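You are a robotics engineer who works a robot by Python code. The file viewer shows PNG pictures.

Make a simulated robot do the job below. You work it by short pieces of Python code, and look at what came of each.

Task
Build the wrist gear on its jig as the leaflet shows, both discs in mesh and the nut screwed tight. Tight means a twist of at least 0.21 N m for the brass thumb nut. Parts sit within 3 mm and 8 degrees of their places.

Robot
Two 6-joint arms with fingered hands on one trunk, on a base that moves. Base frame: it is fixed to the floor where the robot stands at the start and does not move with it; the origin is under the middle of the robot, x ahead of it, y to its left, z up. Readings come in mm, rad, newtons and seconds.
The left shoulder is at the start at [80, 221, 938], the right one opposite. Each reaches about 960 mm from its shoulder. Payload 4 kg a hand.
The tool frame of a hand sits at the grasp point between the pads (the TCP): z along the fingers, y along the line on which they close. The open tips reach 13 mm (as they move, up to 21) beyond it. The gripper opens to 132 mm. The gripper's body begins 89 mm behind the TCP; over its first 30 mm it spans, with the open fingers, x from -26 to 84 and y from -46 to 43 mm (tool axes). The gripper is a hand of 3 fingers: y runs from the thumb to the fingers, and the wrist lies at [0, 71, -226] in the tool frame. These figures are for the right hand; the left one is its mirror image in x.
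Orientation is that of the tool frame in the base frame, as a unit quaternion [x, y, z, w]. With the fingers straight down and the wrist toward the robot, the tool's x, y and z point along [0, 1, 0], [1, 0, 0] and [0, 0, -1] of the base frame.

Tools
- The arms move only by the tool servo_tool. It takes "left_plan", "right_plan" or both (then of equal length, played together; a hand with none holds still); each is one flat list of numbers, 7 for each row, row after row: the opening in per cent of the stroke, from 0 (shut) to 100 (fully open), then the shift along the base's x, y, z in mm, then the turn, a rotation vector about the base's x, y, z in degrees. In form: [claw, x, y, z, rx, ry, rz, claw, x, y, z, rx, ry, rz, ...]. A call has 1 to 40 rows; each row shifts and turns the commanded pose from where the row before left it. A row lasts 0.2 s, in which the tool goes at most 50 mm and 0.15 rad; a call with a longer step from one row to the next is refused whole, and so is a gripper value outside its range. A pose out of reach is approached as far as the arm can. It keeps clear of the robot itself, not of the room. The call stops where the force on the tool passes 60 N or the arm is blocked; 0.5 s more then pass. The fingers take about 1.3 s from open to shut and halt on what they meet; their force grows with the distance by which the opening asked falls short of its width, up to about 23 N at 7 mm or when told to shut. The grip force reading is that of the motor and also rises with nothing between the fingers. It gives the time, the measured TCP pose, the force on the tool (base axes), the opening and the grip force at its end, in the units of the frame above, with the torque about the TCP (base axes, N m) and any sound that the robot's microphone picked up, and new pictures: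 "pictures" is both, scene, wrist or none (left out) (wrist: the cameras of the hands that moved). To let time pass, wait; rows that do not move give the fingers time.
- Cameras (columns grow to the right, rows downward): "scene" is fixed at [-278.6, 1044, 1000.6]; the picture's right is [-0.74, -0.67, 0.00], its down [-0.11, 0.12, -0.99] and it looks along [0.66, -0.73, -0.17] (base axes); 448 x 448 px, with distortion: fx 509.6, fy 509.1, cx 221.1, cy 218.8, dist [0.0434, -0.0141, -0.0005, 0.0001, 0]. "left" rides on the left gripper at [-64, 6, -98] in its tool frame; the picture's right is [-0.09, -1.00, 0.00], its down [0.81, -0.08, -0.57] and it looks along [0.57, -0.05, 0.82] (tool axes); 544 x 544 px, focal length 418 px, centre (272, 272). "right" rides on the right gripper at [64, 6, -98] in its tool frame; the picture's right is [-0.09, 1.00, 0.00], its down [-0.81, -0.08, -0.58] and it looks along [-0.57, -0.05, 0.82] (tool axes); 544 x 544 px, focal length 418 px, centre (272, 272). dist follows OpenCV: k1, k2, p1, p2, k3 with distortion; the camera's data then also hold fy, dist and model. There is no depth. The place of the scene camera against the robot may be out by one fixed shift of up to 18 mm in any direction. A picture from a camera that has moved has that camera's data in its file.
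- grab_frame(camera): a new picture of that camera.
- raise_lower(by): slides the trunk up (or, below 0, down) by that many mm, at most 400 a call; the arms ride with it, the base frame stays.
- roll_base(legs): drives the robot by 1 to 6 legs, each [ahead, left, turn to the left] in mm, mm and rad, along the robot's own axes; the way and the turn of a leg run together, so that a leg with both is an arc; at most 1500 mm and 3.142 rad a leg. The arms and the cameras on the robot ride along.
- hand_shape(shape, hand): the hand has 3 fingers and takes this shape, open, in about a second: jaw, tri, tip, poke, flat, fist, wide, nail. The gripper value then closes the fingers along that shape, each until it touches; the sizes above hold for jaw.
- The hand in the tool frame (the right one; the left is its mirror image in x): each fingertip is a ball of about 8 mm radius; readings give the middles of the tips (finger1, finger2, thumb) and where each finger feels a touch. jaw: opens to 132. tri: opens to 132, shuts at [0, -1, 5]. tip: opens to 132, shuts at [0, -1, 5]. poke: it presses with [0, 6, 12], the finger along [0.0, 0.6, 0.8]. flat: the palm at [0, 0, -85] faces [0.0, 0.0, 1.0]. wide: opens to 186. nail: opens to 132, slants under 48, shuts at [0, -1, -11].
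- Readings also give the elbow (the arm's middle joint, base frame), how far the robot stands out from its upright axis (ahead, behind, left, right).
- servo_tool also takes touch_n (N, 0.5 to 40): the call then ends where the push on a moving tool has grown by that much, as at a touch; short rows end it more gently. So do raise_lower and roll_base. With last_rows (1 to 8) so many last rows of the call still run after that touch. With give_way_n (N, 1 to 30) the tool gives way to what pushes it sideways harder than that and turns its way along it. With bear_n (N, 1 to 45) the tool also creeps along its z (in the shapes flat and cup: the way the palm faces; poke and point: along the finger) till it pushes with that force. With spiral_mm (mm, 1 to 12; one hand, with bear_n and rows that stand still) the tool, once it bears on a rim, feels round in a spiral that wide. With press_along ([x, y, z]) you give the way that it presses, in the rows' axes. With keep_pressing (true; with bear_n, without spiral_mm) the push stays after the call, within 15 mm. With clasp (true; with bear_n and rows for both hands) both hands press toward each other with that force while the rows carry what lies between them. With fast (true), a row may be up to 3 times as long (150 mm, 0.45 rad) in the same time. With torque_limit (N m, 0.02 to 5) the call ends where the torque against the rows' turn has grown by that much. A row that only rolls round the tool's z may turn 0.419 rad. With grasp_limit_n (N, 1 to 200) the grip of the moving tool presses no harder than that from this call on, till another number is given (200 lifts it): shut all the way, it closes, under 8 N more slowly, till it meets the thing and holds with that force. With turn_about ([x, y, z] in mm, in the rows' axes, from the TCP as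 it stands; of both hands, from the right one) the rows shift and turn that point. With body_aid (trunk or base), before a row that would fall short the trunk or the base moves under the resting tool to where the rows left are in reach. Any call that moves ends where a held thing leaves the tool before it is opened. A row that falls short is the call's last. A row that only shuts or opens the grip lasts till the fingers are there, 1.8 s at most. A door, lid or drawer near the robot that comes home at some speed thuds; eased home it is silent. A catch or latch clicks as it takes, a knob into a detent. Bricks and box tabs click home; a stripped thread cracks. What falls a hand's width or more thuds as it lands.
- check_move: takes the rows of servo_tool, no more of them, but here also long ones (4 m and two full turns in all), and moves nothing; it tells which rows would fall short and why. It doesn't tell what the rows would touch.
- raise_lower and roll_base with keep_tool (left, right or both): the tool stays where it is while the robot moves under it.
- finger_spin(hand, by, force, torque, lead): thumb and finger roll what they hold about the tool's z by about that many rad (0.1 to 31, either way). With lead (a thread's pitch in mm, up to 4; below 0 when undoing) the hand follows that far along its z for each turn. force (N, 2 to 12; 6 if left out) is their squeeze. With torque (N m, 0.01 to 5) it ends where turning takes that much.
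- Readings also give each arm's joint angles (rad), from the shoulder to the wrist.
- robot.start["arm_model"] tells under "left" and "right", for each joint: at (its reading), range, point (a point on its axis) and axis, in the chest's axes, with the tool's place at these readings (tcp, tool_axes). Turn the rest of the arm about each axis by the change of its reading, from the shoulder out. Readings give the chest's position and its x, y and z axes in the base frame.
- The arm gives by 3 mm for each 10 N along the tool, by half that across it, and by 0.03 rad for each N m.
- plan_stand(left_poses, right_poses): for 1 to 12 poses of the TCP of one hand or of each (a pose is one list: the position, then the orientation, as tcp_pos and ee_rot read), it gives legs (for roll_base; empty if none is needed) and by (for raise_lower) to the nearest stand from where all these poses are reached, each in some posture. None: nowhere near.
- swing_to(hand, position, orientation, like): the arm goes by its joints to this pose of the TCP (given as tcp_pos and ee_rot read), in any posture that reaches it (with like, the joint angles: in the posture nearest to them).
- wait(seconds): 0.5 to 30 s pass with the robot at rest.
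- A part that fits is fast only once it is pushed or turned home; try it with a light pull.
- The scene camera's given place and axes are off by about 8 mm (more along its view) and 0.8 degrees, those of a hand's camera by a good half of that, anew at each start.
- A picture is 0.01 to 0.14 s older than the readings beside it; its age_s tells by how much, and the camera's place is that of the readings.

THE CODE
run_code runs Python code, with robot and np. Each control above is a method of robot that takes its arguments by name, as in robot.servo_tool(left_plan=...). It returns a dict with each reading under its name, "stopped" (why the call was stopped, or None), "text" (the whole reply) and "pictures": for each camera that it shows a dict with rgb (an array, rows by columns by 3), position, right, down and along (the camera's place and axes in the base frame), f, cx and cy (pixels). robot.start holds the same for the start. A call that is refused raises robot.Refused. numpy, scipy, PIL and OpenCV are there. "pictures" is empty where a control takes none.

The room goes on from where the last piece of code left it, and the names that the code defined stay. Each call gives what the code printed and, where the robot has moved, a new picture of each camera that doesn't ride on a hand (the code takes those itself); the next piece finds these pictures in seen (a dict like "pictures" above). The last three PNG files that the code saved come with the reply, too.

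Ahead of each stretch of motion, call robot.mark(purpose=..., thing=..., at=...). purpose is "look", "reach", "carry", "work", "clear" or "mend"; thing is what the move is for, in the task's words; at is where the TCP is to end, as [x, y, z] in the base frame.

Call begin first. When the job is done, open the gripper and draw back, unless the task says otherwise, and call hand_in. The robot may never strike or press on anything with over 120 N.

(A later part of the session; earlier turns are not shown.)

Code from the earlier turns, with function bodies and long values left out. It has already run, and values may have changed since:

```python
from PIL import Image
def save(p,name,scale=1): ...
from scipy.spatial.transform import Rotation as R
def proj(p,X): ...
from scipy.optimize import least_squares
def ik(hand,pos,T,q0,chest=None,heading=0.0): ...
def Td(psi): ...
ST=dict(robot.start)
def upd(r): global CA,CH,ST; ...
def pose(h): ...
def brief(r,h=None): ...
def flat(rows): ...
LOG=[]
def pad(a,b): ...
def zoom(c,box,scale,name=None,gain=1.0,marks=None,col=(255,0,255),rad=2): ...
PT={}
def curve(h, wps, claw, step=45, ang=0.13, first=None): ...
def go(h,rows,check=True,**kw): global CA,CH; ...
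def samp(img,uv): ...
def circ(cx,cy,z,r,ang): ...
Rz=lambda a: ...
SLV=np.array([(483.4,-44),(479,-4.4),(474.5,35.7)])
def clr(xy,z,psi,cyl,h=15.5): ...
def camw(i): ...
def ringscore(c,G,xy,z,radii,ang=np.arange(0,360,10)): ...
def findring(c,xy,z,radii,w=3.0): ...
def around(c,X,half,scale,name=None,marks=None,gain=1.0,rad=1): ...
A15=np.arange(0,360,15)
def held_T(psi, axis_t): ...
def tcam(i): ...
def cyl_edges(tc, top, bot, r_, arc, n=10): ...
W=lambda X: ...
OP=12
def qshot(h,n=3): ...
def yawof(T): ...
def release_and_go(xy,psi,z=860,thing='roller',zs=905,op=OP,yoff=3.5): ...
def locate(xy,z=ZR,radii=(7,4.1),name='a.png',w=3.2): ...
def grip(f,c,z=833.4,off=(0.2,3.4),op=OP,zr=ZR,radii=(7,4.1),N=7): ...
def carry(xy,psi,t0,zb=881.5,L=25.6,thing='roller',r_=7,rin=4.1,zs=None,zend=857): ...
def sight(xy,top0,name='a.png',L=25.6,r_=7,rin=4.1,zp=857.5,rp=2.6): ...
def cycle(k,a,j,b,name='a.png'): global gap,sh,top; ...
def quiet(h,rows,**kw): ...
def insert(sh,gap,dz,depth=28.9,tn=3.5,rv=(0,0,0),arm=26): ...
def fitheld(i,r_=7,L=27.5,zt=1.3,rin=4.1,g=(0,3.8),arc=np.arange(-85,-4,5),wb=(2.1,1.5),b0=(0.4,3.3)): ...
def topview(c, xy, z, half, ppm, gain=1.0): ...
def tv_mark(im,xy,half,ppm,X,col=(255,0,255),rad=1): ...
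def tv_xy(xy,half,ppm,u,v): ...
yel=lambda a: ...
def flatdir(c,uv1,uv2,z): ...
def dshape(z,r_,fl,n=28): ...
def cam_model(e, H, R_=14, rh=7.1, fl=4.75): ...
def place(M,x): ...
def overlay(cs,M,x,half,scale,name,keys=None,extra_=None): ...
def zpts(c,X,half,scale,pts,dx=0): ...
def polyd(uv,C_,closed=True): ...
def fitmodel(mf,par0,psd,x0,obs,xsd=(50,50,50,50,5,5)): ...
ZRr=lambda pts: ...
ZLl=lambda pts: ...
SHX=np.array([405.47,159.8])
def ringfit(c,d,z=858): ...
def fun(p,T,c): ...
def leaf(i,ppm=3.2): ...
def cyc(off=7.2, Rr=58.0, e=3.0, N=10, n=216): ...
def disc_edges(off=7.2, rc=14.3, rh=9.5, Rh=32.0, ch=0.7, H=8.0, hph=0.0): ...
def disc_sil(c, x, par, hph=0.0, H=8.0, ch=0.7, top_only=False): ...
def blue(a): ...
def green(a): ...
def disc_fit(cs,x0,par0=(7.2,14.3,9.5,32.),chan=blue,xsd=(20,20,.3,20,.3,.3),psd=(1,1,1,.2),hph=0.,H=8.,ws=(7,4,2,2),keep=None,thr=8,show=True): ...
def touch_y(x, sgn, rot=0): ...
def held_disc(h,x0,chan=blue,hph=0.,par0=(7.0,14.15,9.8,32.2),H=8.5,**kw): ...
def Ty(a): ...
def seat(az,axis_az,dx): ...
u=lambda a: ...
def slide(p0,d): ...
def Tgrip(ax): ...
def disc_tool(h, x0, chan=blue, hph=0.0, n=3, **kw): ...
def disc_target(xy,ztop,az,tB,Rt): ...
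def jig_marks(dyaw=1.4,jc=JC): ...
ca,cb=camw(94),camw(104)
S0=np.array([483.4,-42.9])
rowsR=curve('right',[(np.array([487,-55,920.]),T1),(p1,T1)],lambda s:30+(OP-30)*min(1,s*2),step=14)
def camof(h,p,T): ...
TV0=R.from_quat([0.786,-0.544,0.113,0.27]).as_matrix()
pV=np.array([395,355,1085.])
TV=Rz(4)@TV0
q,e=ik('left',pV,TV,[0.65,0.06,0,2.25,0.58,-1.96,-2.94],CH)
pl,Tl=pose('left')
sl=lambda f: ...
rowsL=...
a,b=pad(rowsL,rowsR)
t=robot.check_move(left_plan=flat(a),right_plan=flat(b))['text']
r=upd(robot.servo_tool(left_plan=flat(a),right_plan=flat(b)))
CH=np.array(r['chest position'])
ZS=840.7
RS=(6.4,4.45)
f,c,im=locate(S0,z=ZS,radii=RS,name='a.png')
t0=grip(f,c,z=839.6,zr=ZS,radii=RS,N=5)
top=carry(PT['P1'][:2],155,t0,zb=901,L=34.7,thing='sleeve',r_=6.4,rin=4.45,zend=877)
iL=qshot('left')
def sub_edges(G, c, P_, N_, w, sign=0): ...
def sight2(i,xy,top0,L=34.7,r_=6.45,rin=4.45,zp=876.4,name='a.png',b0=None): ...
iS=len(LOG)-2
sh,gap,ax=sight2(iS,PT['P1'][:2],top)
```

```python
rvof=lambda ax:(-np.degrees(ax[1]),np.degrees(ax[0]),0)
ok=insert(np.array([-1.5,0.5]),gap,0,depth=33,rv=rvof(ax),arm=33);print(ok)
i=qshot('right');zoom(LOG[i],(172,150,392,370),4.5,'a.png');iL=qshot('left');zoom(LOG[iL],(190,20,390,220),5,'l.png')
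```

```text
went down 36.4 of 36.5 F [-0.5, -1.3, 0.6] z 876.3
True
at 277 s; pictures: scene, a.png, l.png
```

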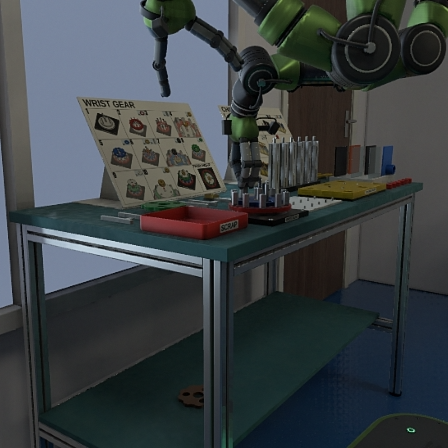

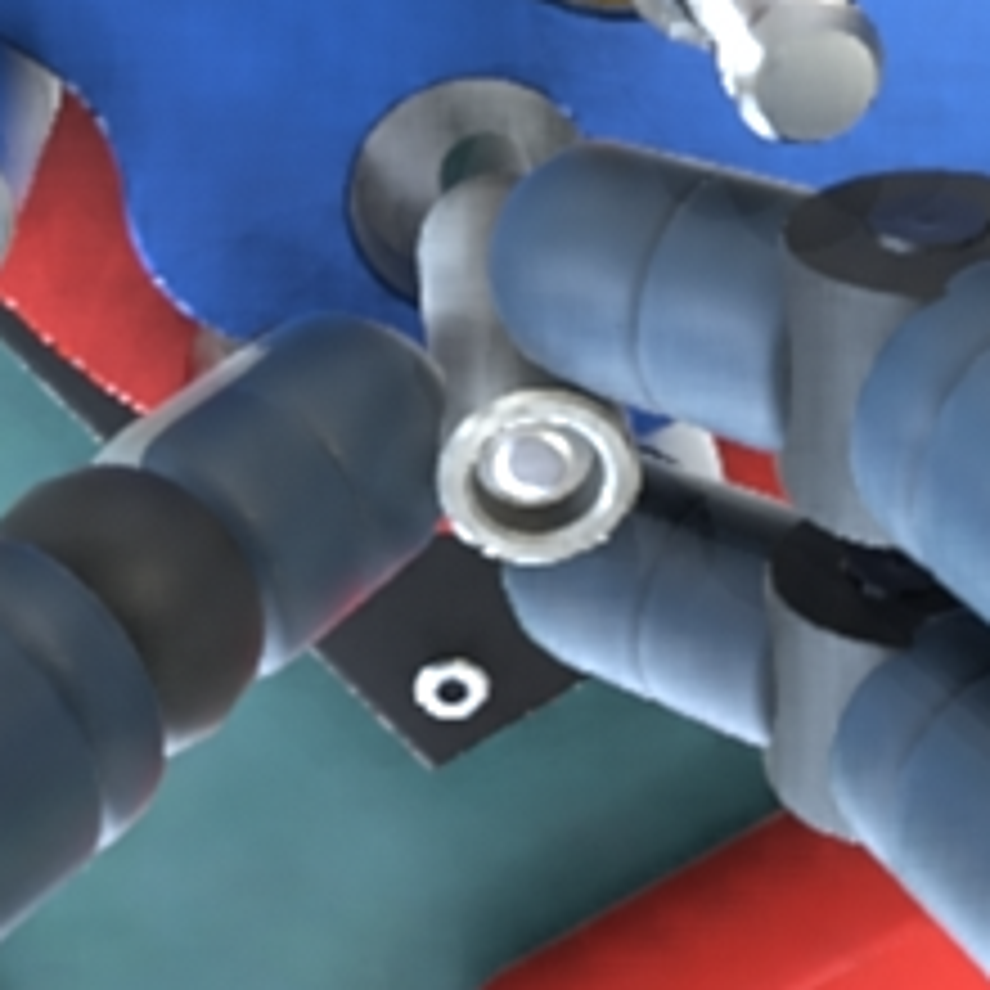

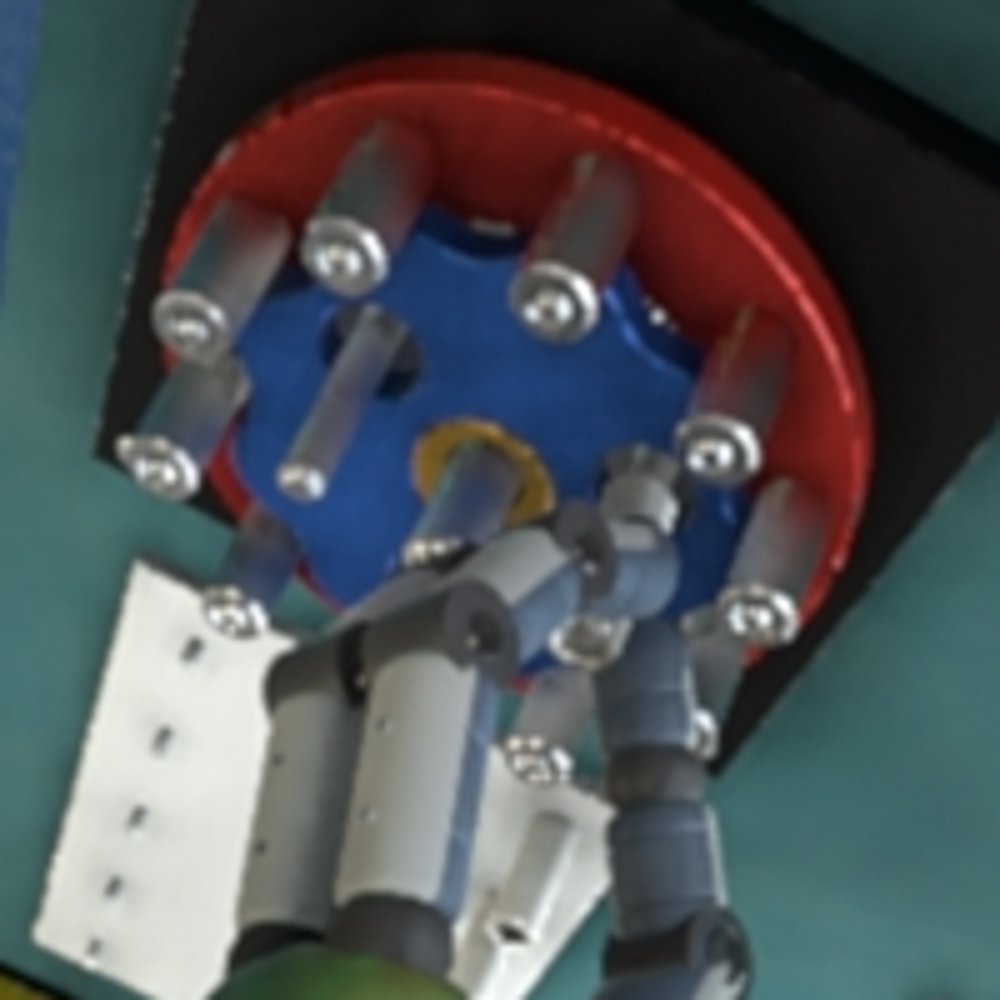

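```python
def sleeve(k,a,P,b,first=False):
    global top,sh,gap,ax
    release_and_go(SLV[k]+[0,1],a,z=867,thing='sleeve',zs=910)
    f,c,im1=locate(SLV[k]+[0,1],z=ZS,radii=RS,name='b.png')
    iL=qshot('left');zoom(LOG[iL],(190,20,390,220),5,'l.png')
    t0=grip(f,c,z=839.6,zr=ZS,radii=RS,N=5)
    top=carry(PT[P][:2],b,t0,zb=901,L=34.7,thing='sleeve',r_=6.4,rin=4.45,zend=877)
    sh,gap,ax=sight2(qshot('right'),PT[P][:2],top,zp=877.7);gap+=1.3;brief(ST,'right')
sleeve(1,170,'P2',194)
```

```text
found [479.1  -3.1] expected [479.   -3.4] score 22.9 tcp [481.1  -4.1 866.7]
before closing, in tool [ 0.3  4.  -0.3] score 27.4
open 0.1 gf 3.4 [[6.0, 6.4, 6.3], [-6.1, 7.2, 6.5], [0.9, -3.0, 5.1]]
top [-0.9  4.6 -0.3] bot [-1.5  1.6 34.4] axis [ 0.074  0.048 -1.   ] | pin [376.1 172.7] exp [376.2 172.4] | shift [-1.8 -2.4] gap 24.9
t 286.1 stopped None
  right pos [379.3 174.2 937.6] yaw 194.0 z [-0.006  0.012 -1.   ] F [1.1, 0.7, 0.1] M [0.02, 0.02, -0.03] open 0.9 gf 5.3 q [-1.02  0.16  0.    1.65  2.67  1.3   0.79]
at 286 s; pictures: scene, b.png, l.png, a.png
```

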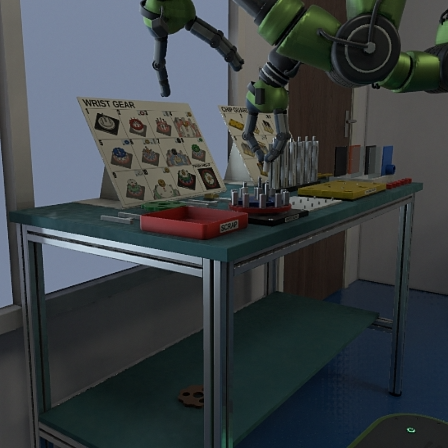

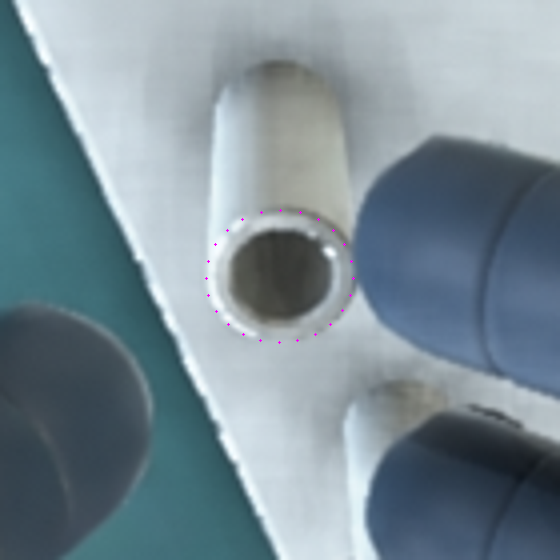

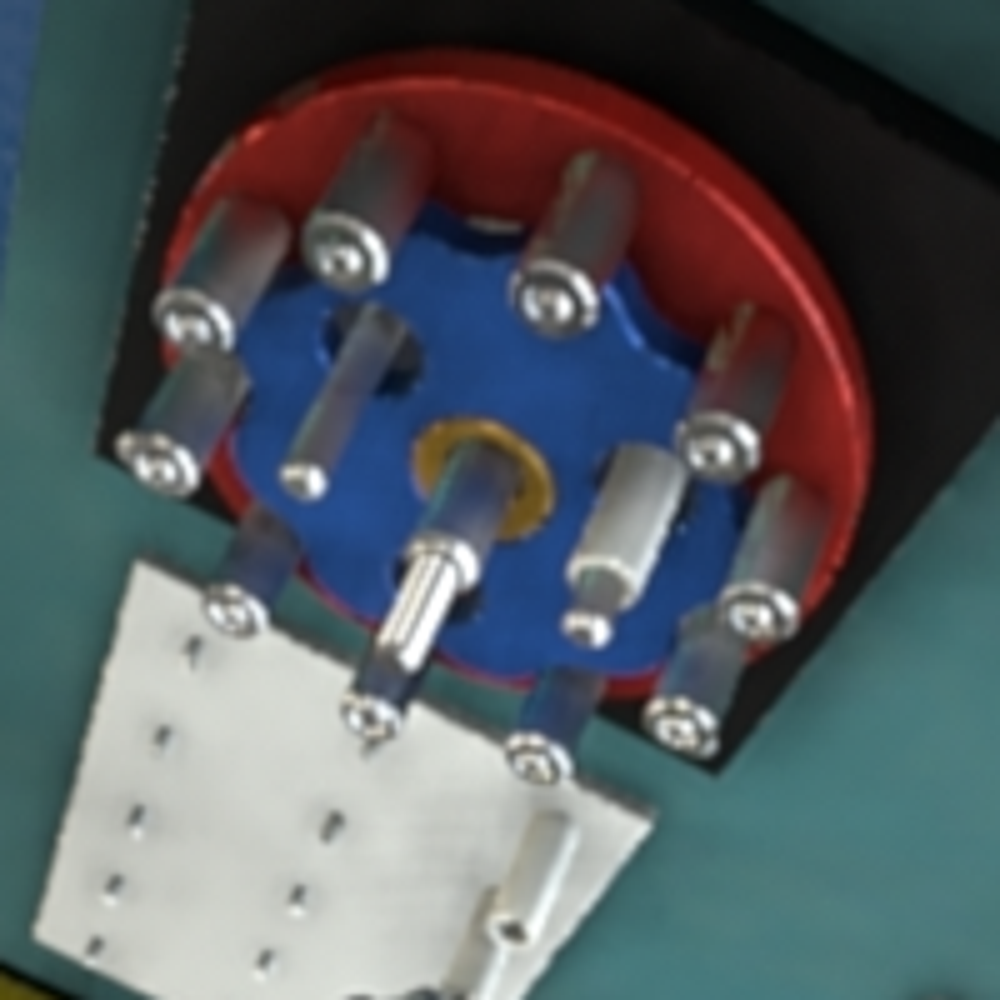

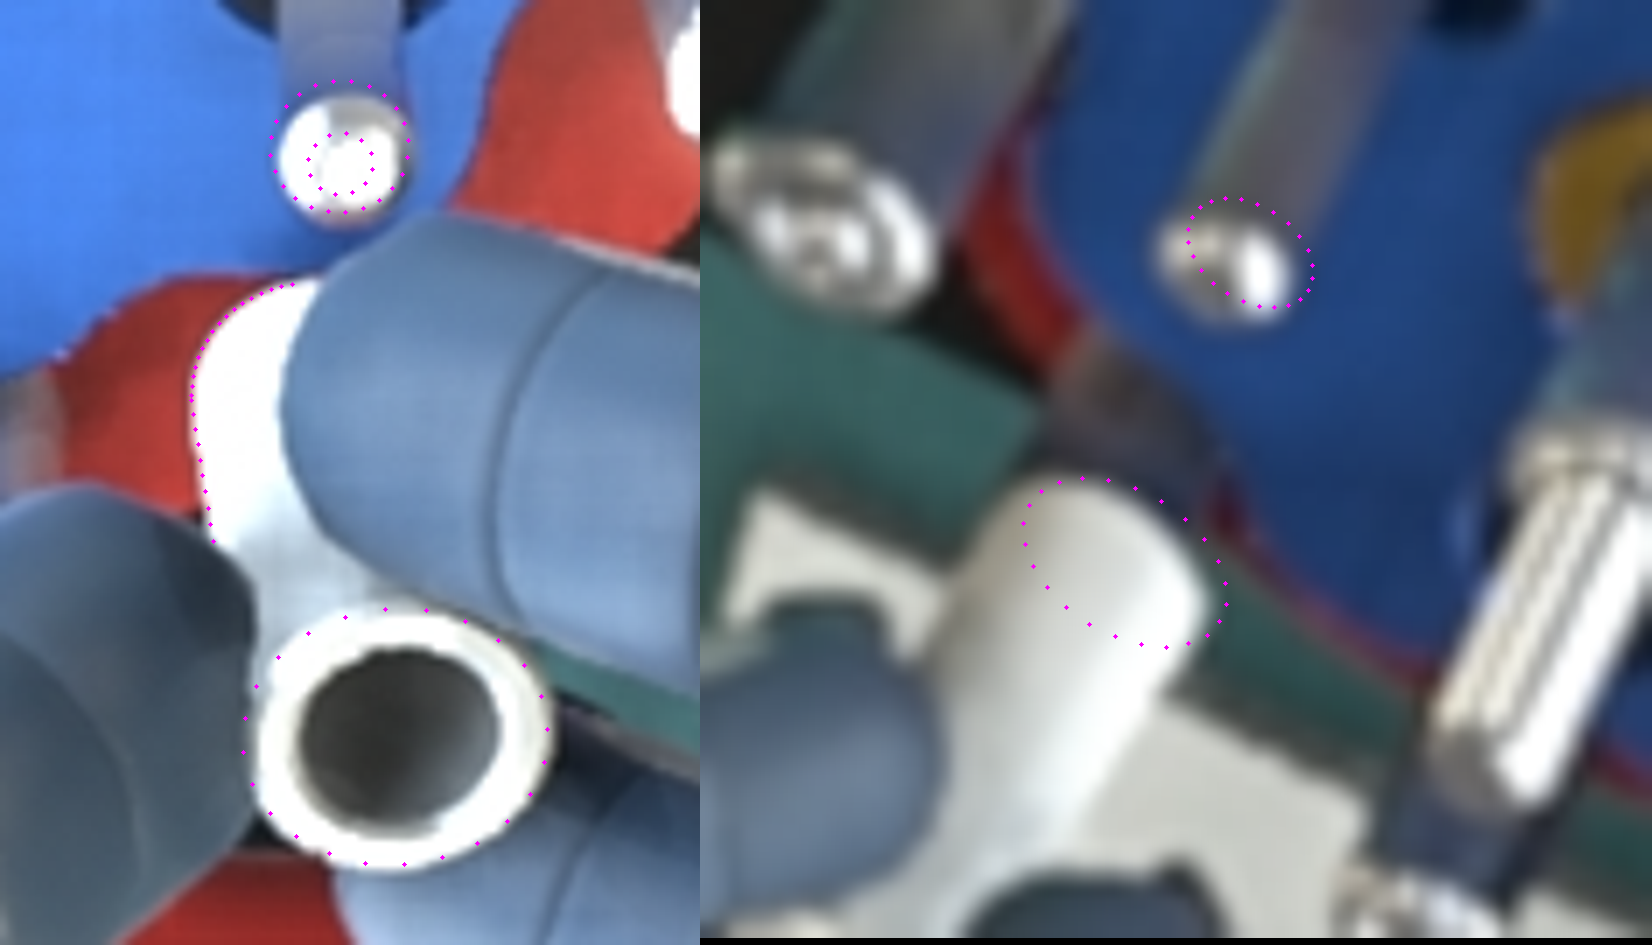

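```python
ok=insert(np.array([-2.0,-1.8]),gap,0,depth=34,rv=rvof(ax*0.9),arm=34);print(ok)
i=qshot('right');zoom(LOG[i],(172,150,392,370),4.5,'a.png')
```

```text
went down 38.1 of 37.5 F [0.0, -0.8, 0.5] z 875.0
True
at 290 s; pictures: scene, a.png
```

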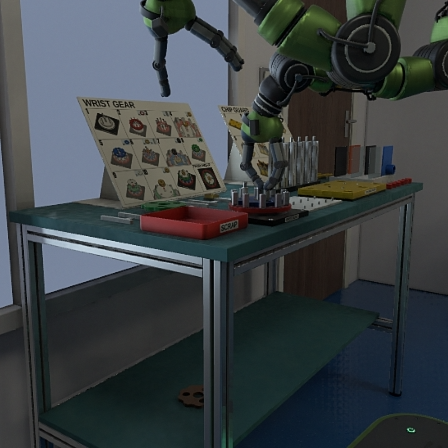

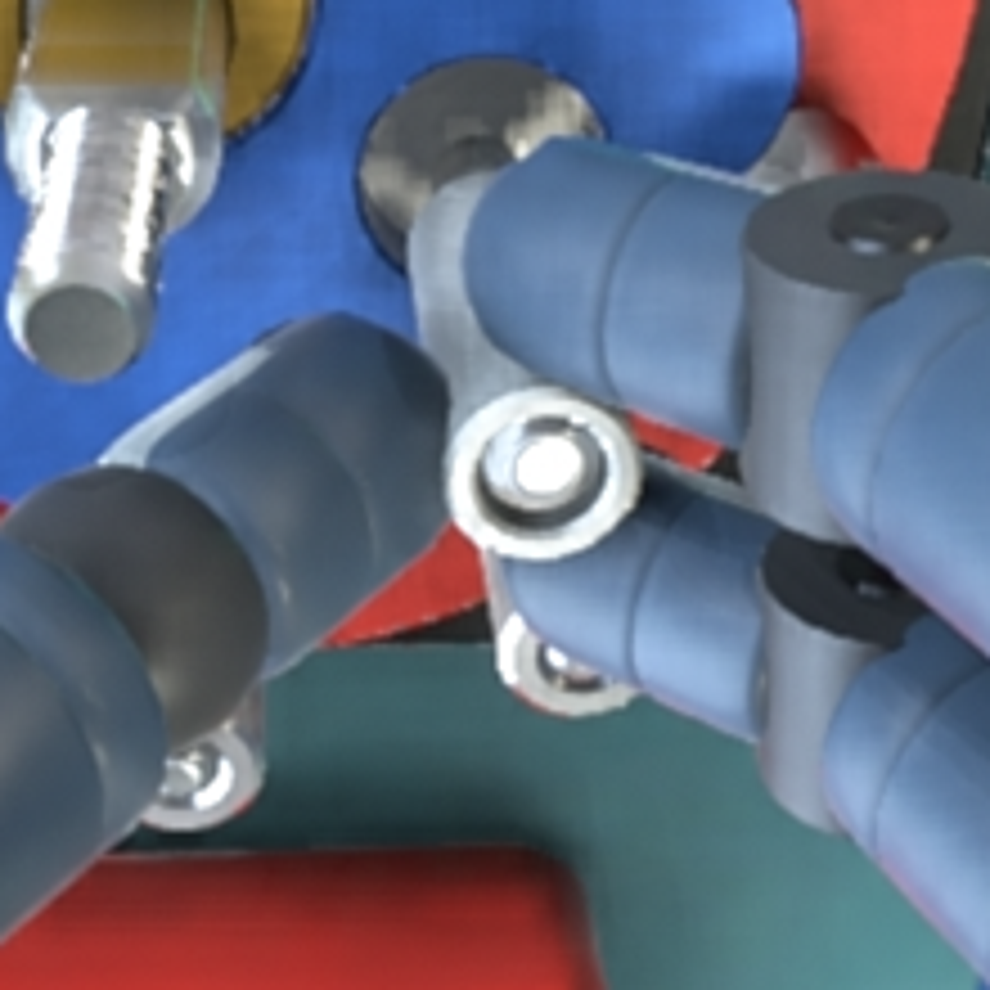

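```python
p,T=pose('right');robot.mark(purpose='clear',thing='sleeve',at=[float(p[0]),float(p[1]),910])
quiet('right',[[OP,0,0,0,0,0,0]],check=False)
i=qshot('right');zoom(LOG[i],(172,150,392,370),4.5,'a.png');iL=qshot('left');zoom(LOG[iL],(190,20,390,220),5,'l.png')
```

```text
at 291 s; pictures: scene, a.png, l.png
```

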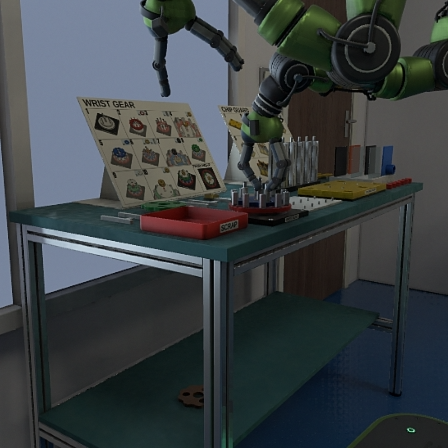

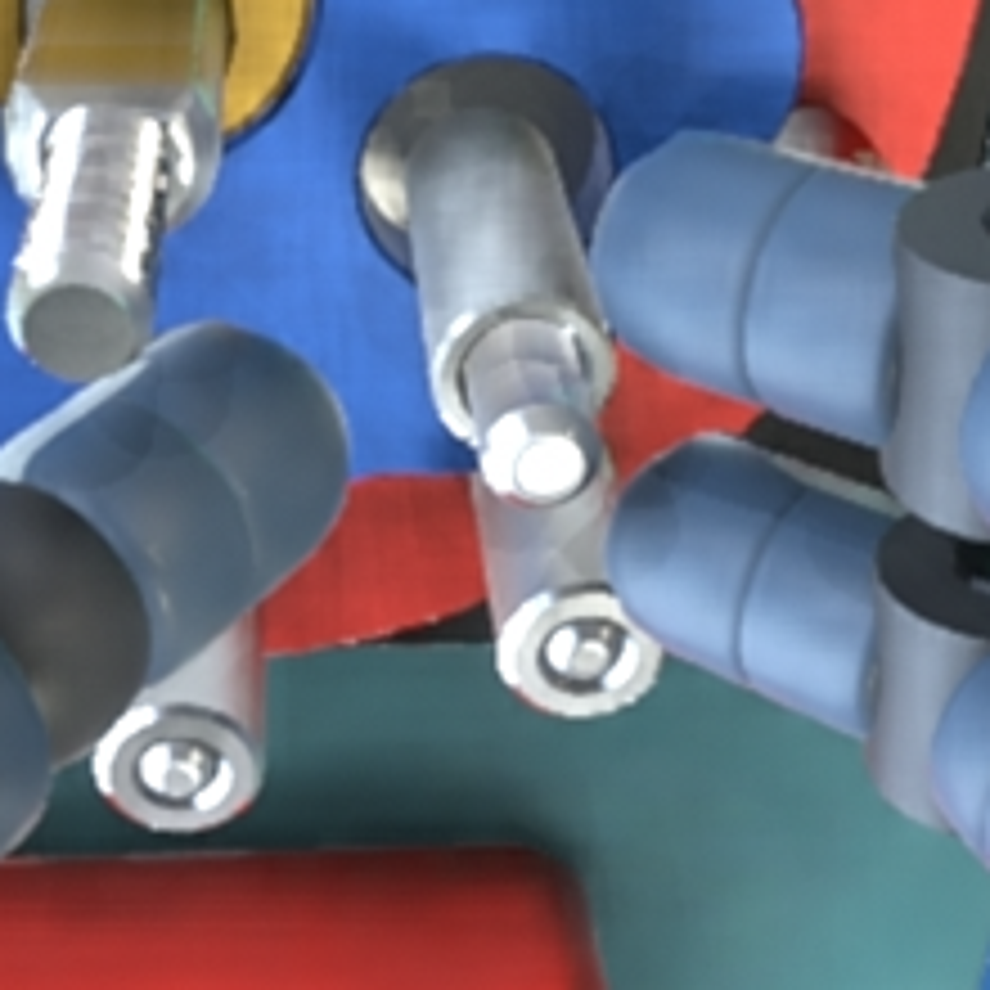

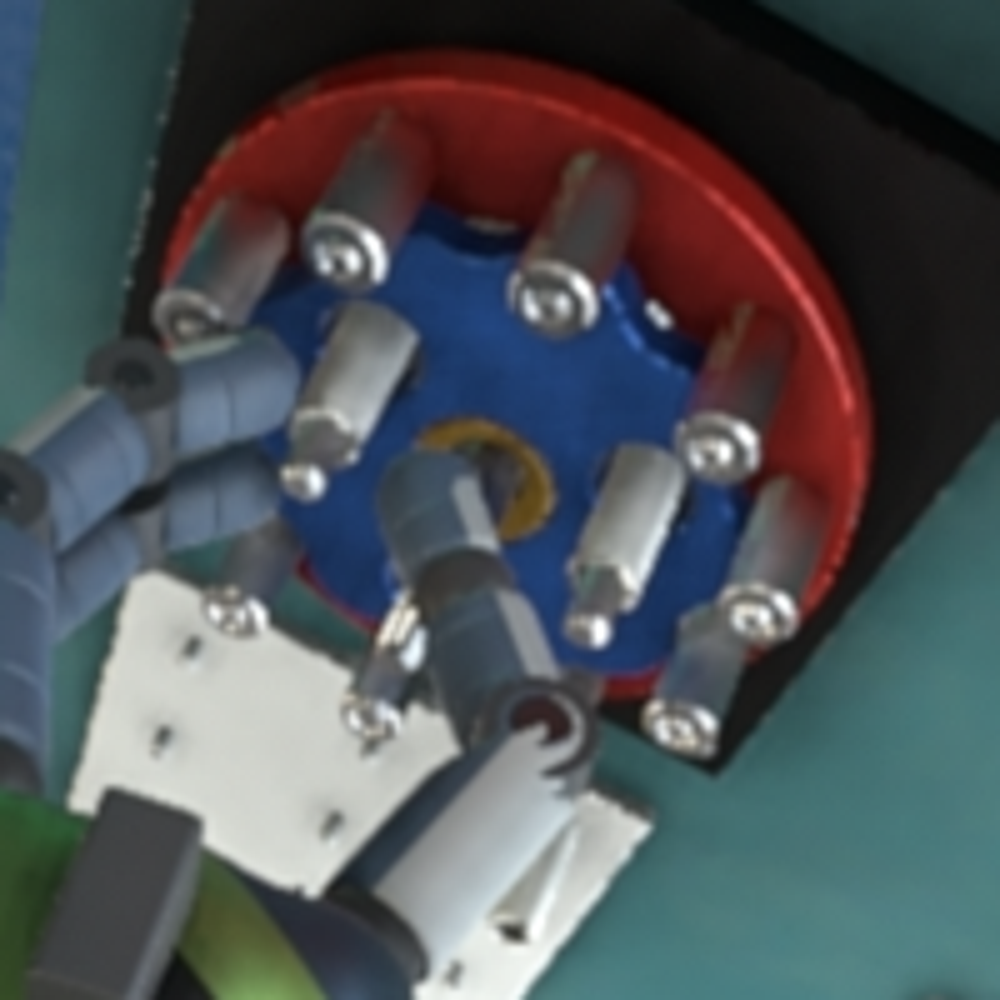

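```python
def go_on(xy,psi,z=867,thing='sleeve',zs=914,op=OP,yoff=3.5):
    p,T=pose('right');T1=Td(psi);p1=np.r_[xy,z]-yoff*T1[:,1];a=yawof(T);u_=(p1-p)*[1,1,0];D=np.linalg.norm(u_);u_/=D
    wps=[(np.r_[p[:2],zs-12],T),(np.r_[p[:2],zs]+u_*25,Td(a+(psi-a)*0.12)),(np.r_[p1[:2],min(zs,z+30)]-u_*min(50,D*0.35),Td(a+(psi-a)*0.85)),(p1,T1)]
    robot.mark(purpose='reach',thing=thing,at=[*map(float,xy),840]);return quiet('right',curve('right',wps,op,step=32))
go_on(SLV[2]+[0,1],175)
f,c,im1=locate(SLV[2]+[0,1],z=ZS,radii=RS,name='b.png')
t0=grip(f,c,z=839.6,zr=ZS,radii=RS,N=5)
top=carry(PT['P3'][:2],177,t0+[0,-0.0,0],zb=901,L=34.7,thing='sleeve',r_=6.4,rin=4.45,zend=877)
sh,gap,ax=sight2(qshot('right'),PT['P3'][:2],top,zp=877.7);gap+=1.3;brief(ST,'right')
```

```text
found [474.6  36.3] expected [474.5  36.7] score 25.2 tcp [477.1  36.8 867.6]
before closing, in tool [ 0.7  4.  -2.2] score 33.4
open 4.1 gf 3.8 [[5.9, 5.5, 4.9], [-4.8, 5.3, 4.8], [0.0, -3.0, 3.7]]
top [ 0.4  3.3 -2.2] bot [ 0.5  0.9 32.5] axis [ 0.088 -0.005 -0.998] | pin [408.9 128. ] exp [409.  127.6] | shift [-3.7 -0.3] gap 23.3
t 297.2 stopped None
  right pos [412.3 127.6 933.1] yaw 176.9 z [ 0.02  -0.001 -1.   ] F [0.3, 0.4, -0.9] M [0.03, 0.02, 0.02] open 4.1 gf 5.1 q [-0.94  0.15  0.    1.66  2.55  1.39  0.98]
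at 297 s; pictures: scene, b.png, a.png
```

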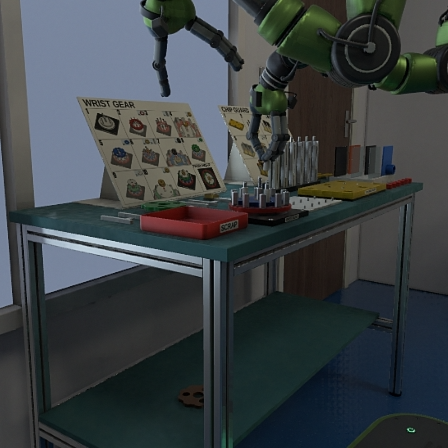

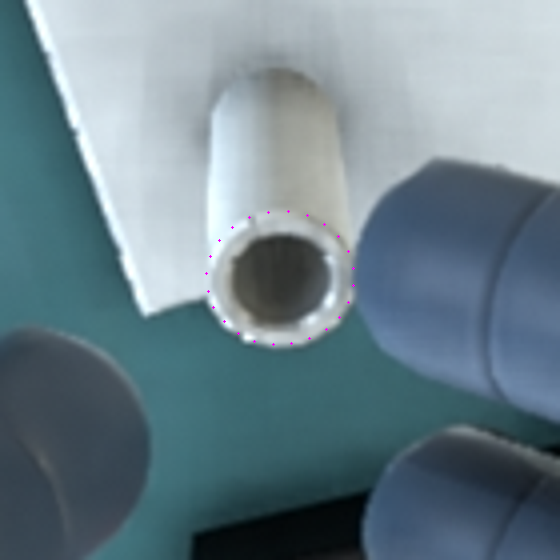

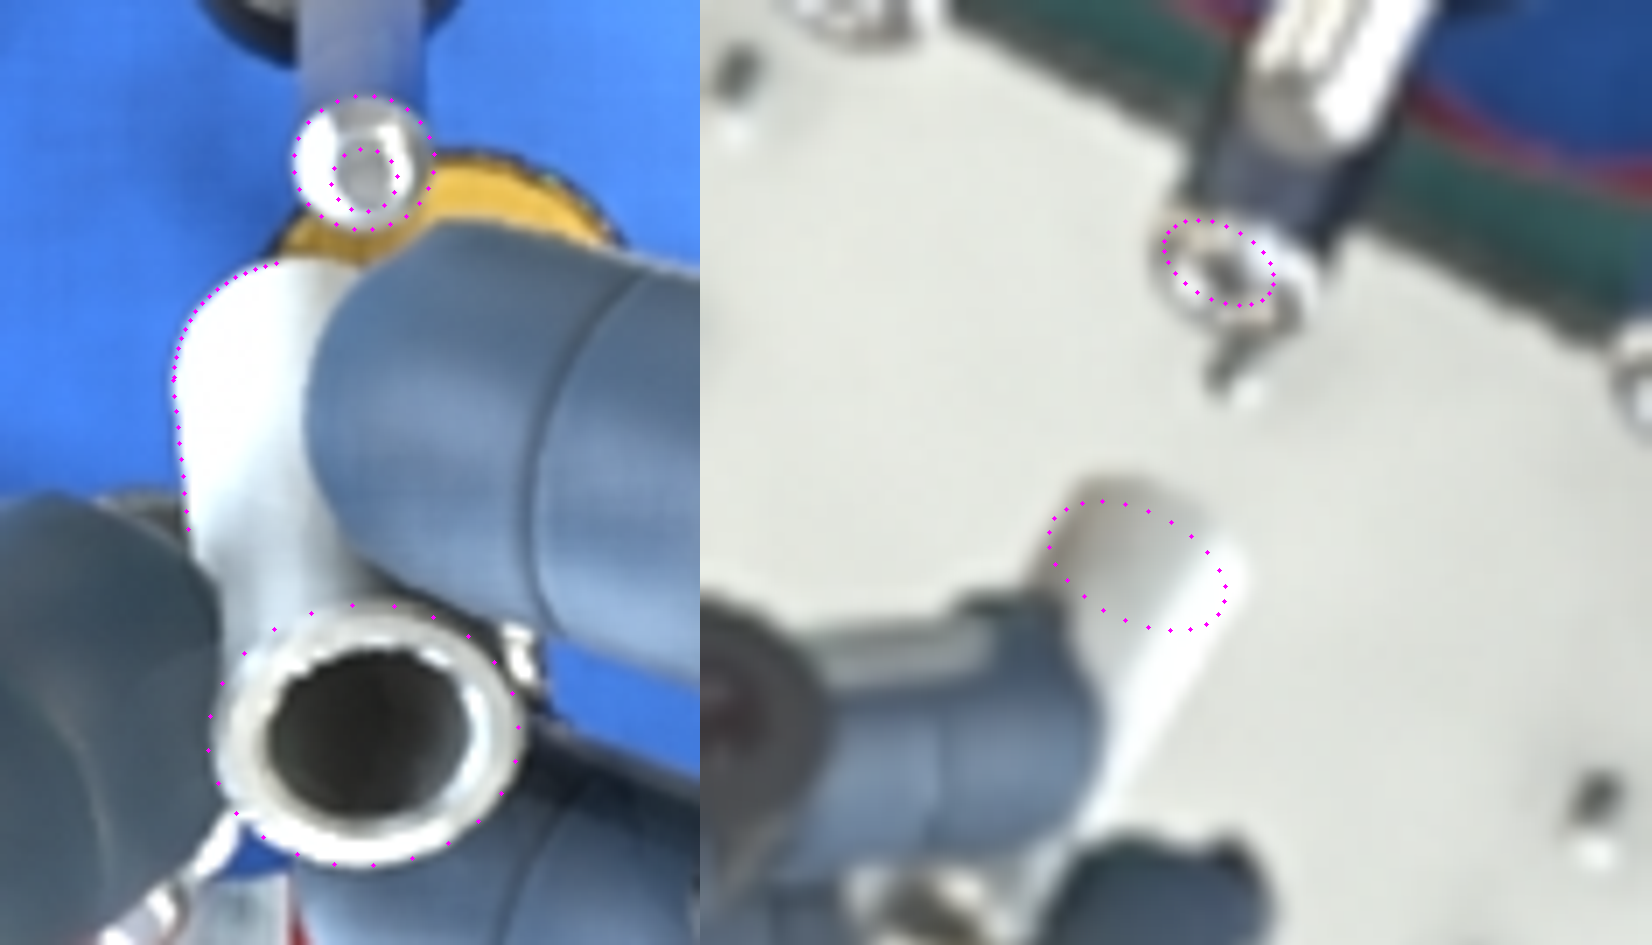

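```python
ok=insert(sh,gap,0,depth=34,rv=rvof(ax*0.95),arm=32.5);print(ok)
i=qshot('right');zoom(LOG[i],(172,150,392,370),4.5,'a.png')
for dz in (0,-40,-70,-100):
    ch=CH+[0,0,dz];print('dz',dz)
    for nm,s,z,a in [('spc',(653,47),812,186),('spc',(653,47),812,170),('jig',SHX,895,186),('jig',SHX,895,114),('jig',SHX,895,140),('blk',(704,-259),815,150),('blk',(704,-259),815,115),('nut',(733,-355),805,135)]:
        q,e=ik('right',np.r_[s,z],Td(a),[-0.8,0.1,0,2,2.55,1.7,0.8],ch,heading=0);print('     R',nm,z,a,q.round(2),round(e,2))
cc=camw(124) if 0 else camw(104)
Image.fromarray(np.concatenate([topview(camw(k),(640,50),815.5,60,5) for k in (101,111)],1)).save('b.png');print(LOG[101]['hand'],LOG[100]['hand'])
```

```text
went down 35.0 of 37.5 F [0.0, 0.4, -0.4] z 876.3
True
dz 0
     R spc 812 186 [-0.48  0.71  0.    0.41  2.64  0.51  0.74] 0.0
     R spc 812 170 [-0.51  0.81  0.    0.21  2.33  0.59  1.27] 3.47
     R jig 895 186 [-0.97  0.18  0.    1.5   2.6   1.24  0.93] 0.0
     R jig 895 114 [-0.98  0.43  0.    1.15  2.52  1.93  2.02] 0.0
     R jig 895 140 [-1.    0.33  0.    1.29  2.45  1.7   1.64] 0.0
     R blk 815 150 [0.01 0.67 0.   0.49 2.56 0.61 0.9 ] 0.0
     R blk 815 115 [-0.04  0.82  0.    0.21  2.29  0.88  1.69] 13.69
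     R nut 805 135 [0.15 0.81 0.   0.21 2.29 0.5  1.29] 29.07
dz -40
     R spc 812 186 [-0.48  0.58  0.    0.77  2.78  0.72  0.57] 0.0
     R spc 812 170 [-0.51  0.63  0.    0.68  2.56  0.82  0.98] 0.0
     R jig 895 186 [-0.97  0.19  0.    1.61  2.61  1.34  0.87] 0.0
     R jig 895 114 [-0.98  0.42  0.    1.28  2.5   2.01  1.94] 4.07
     R jig 895 140 [-1.    0.33  0.    1.41  2.43  1.79  1.56] 0.0
     R blk 815 150 [0.01 0.57 0.   0.8  2.68 0.79 0.74] 0.0
     R blk 815 115 [-0.04  0.76  0.    0.45  2.39  1.04  1.51] 0.0
     R nut 805 135 [0.14 0.87 0.   0.21 2.4  0.59 1.17] 9.97
dz -70
     R spc 812 186 [-0.48  0.55  0.    0.92  2.82  0.83  0.51] 0.0
     R spc 812 170 [-0.51  0.59  0.    0.85  2.61  0.93  0.89] 0.0
     R jig 895 186 [-0.97  0.2   0.    1.68  2.62  1.41  0.83] 0.0
     R jig 895 114 [-0.98  0.4   0.    1.38  2.47  2.01  1.87] 19.48
     R jig 895 140 [-1.    0.34  0.    1.48  2.42  1.85  1.5 ] 0.0
     R blk 815 150 [0.01 0.53 0.   0.95 2.73 0.9  0.68] 0.0
     R blk 815 115 [-0.04  0.68  0.    0.7   2.44  1.17  1.39] 0.0
     R nut 805 135 [0.14 0.81 0.   0.41 2.53 0.73 1.  ] 0.0
dz -100
     R spc 812 186 [-0.48  0.53  0.    1.04  2.85  0.93  0.47] 0.0
     R spc 812 170 [-0.51  0.56  0.    0.98  2.65  1.02  0.83] 0.0
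     R jig 895 186 [-0.97  0.22  0.    1.75  2.63  1.48  0.78] 0.0
     R jig 895 114 [-0.97  0.38  0.    1.48  2.45  2.01  1.8 ] 33.79
     R jig 895 140 [-1.    0.36  0.    1.55  2.4   1.91  1.45] 0.0
     R blk 815 150 [0.01 0.52 0.   1.06 2.75 0.99 0.63] 0.0
     R blk 815 115 [-0.04  0.64  0.    0.85  2.47  1.26  1.31] 0.0
     R nut 805 135 [0.14 0.72 0.   0.67 2.62 0.88 0.87] 0.0
right left
at 301 s; pictures: scene, a.png, b.png
```

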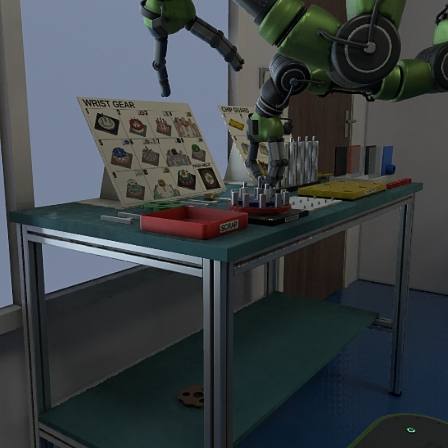

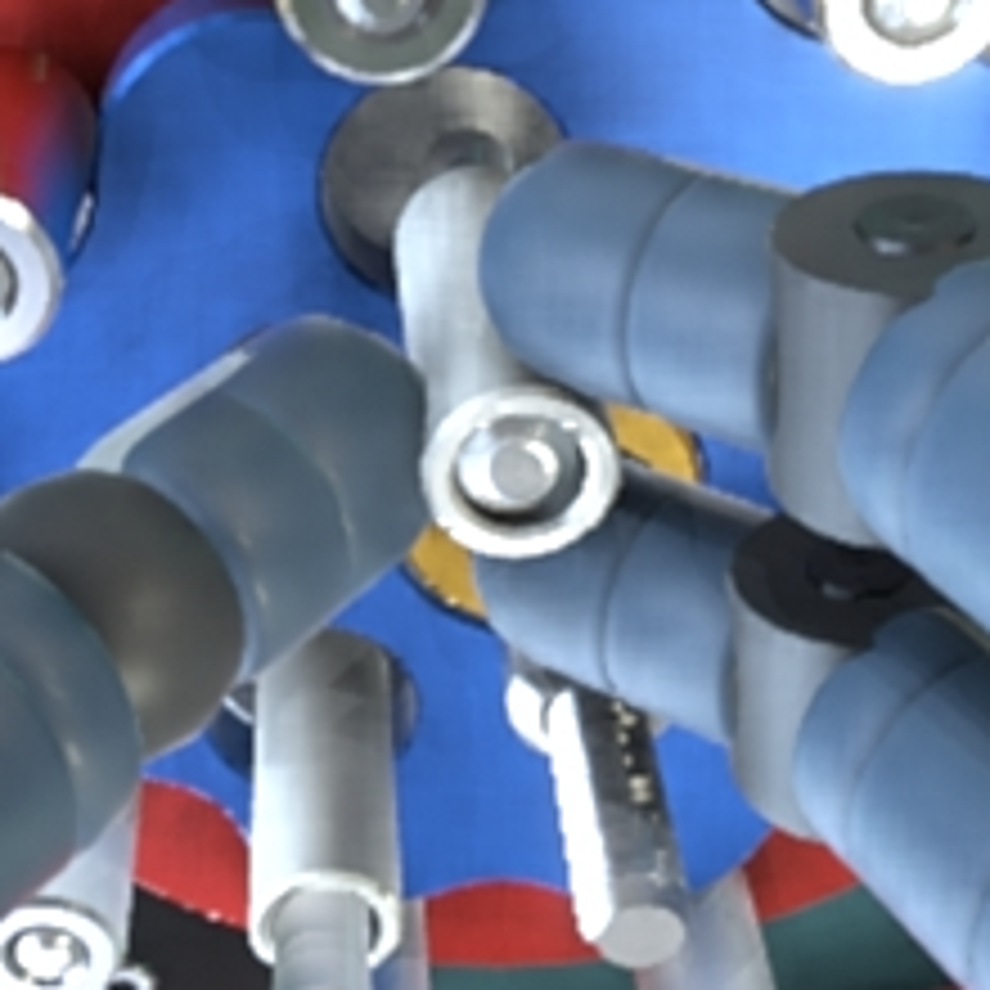

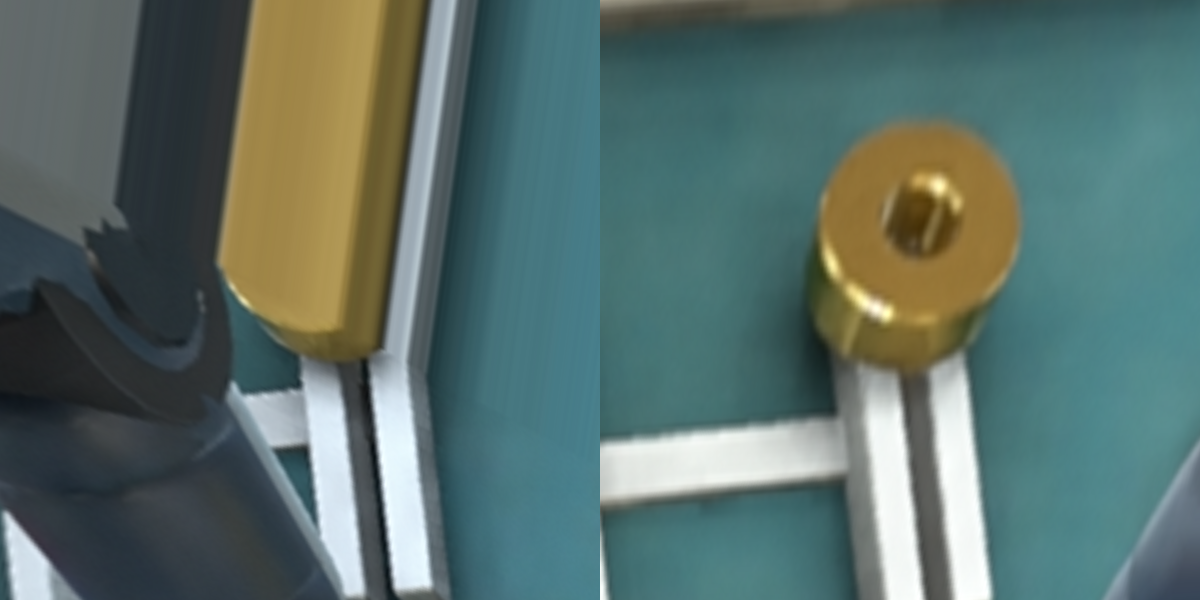

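```python
SP=np.array([654.,47.])
for dz in (-130,-150,-170):
    for nm,s,z,a in [('spc',SP,816,115),('jig',SHX,905,186),('jig',SHX,905,150)]:
        q,e=ik('right',np.r_[s,z],Td(a),[-0.8,0.1,0,2,2.55,1.7,0.8],CH+[0,0,dz],heading=0);print(dz,nm,z,a,q.round(2),round(e,2))
p,T=pose('right');robot.mark(purpose='clear',thing='sleeve',at=[float(p[0]),float(p[1]),905])
quiet('right',[[OP,0,0,0,0,0,0]],check=False)
robot.mark(purpose='reach',thing='brass spacer',at=[654,47,816])
rows=curve('right',[(np.r_[p[:2],900],Td(177)),(np.array([440,120,908.]),Td(173)),(np.array([560,85,895.]),Td(145))],lambda s:OP+(42-OP)*max(0,(s-.3)/.7),step=32)
r=go('right',rows)
iL=qshot('left');zoom(LOG[iL],(190,20,390,220),5,'l.png');i=qshot('right');save(LOG[i],'r.png',2)
```

```text
-130 spc 816 115 [-0.55  0.82  0.    0.61  2.45  1.54  1.74] 0.0
-130 jig 905 186 [-0.97  0.26  0.    1.82  2.63  1.58  0.73] 0.0
-130 jig 905 150 [-1.01  0.36  0.    1.67  2.4   1.89  1.23] 0.0
-150 spc 816 115 [-0.55  0.8   0.    0.72  2.45  1.6   1.69] 0.0
-150 jig 905 186 [-0.97  0.28  0.    1.85  2.63  1.63  0.7 ] 0.0
-150 jig 905 150 [-1.01  0.38  0.    1.7   2.39  1.93  1.2 ] 0.0
-170 spc 816 115 [-0.55  0.79  0.    0.8   2.45  1.65  1.64] 0.0
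-170 jig 905 186 [-0.97  0.3   0.    1.88  2.63  1.67  0.68] 0.0
-170 jig 905 150 [-1.01  0.4   0.    1.73  2.37  1.97  1.16] 0.0
t 303.9 stopped None
  right pos [562.1  84.9 895. ] yaw 145.0 z [ 0.001 -0.002 -1.   ] F [-0.2, -0.1, 0.1] M [0.02, 0.01, -0.02] open 54.7 gf 0.0 q [-0.69  0.46  0.    1.1   2.46  1.39  1.37]
at 304 s; pictures: scene, l.png, r.png
```

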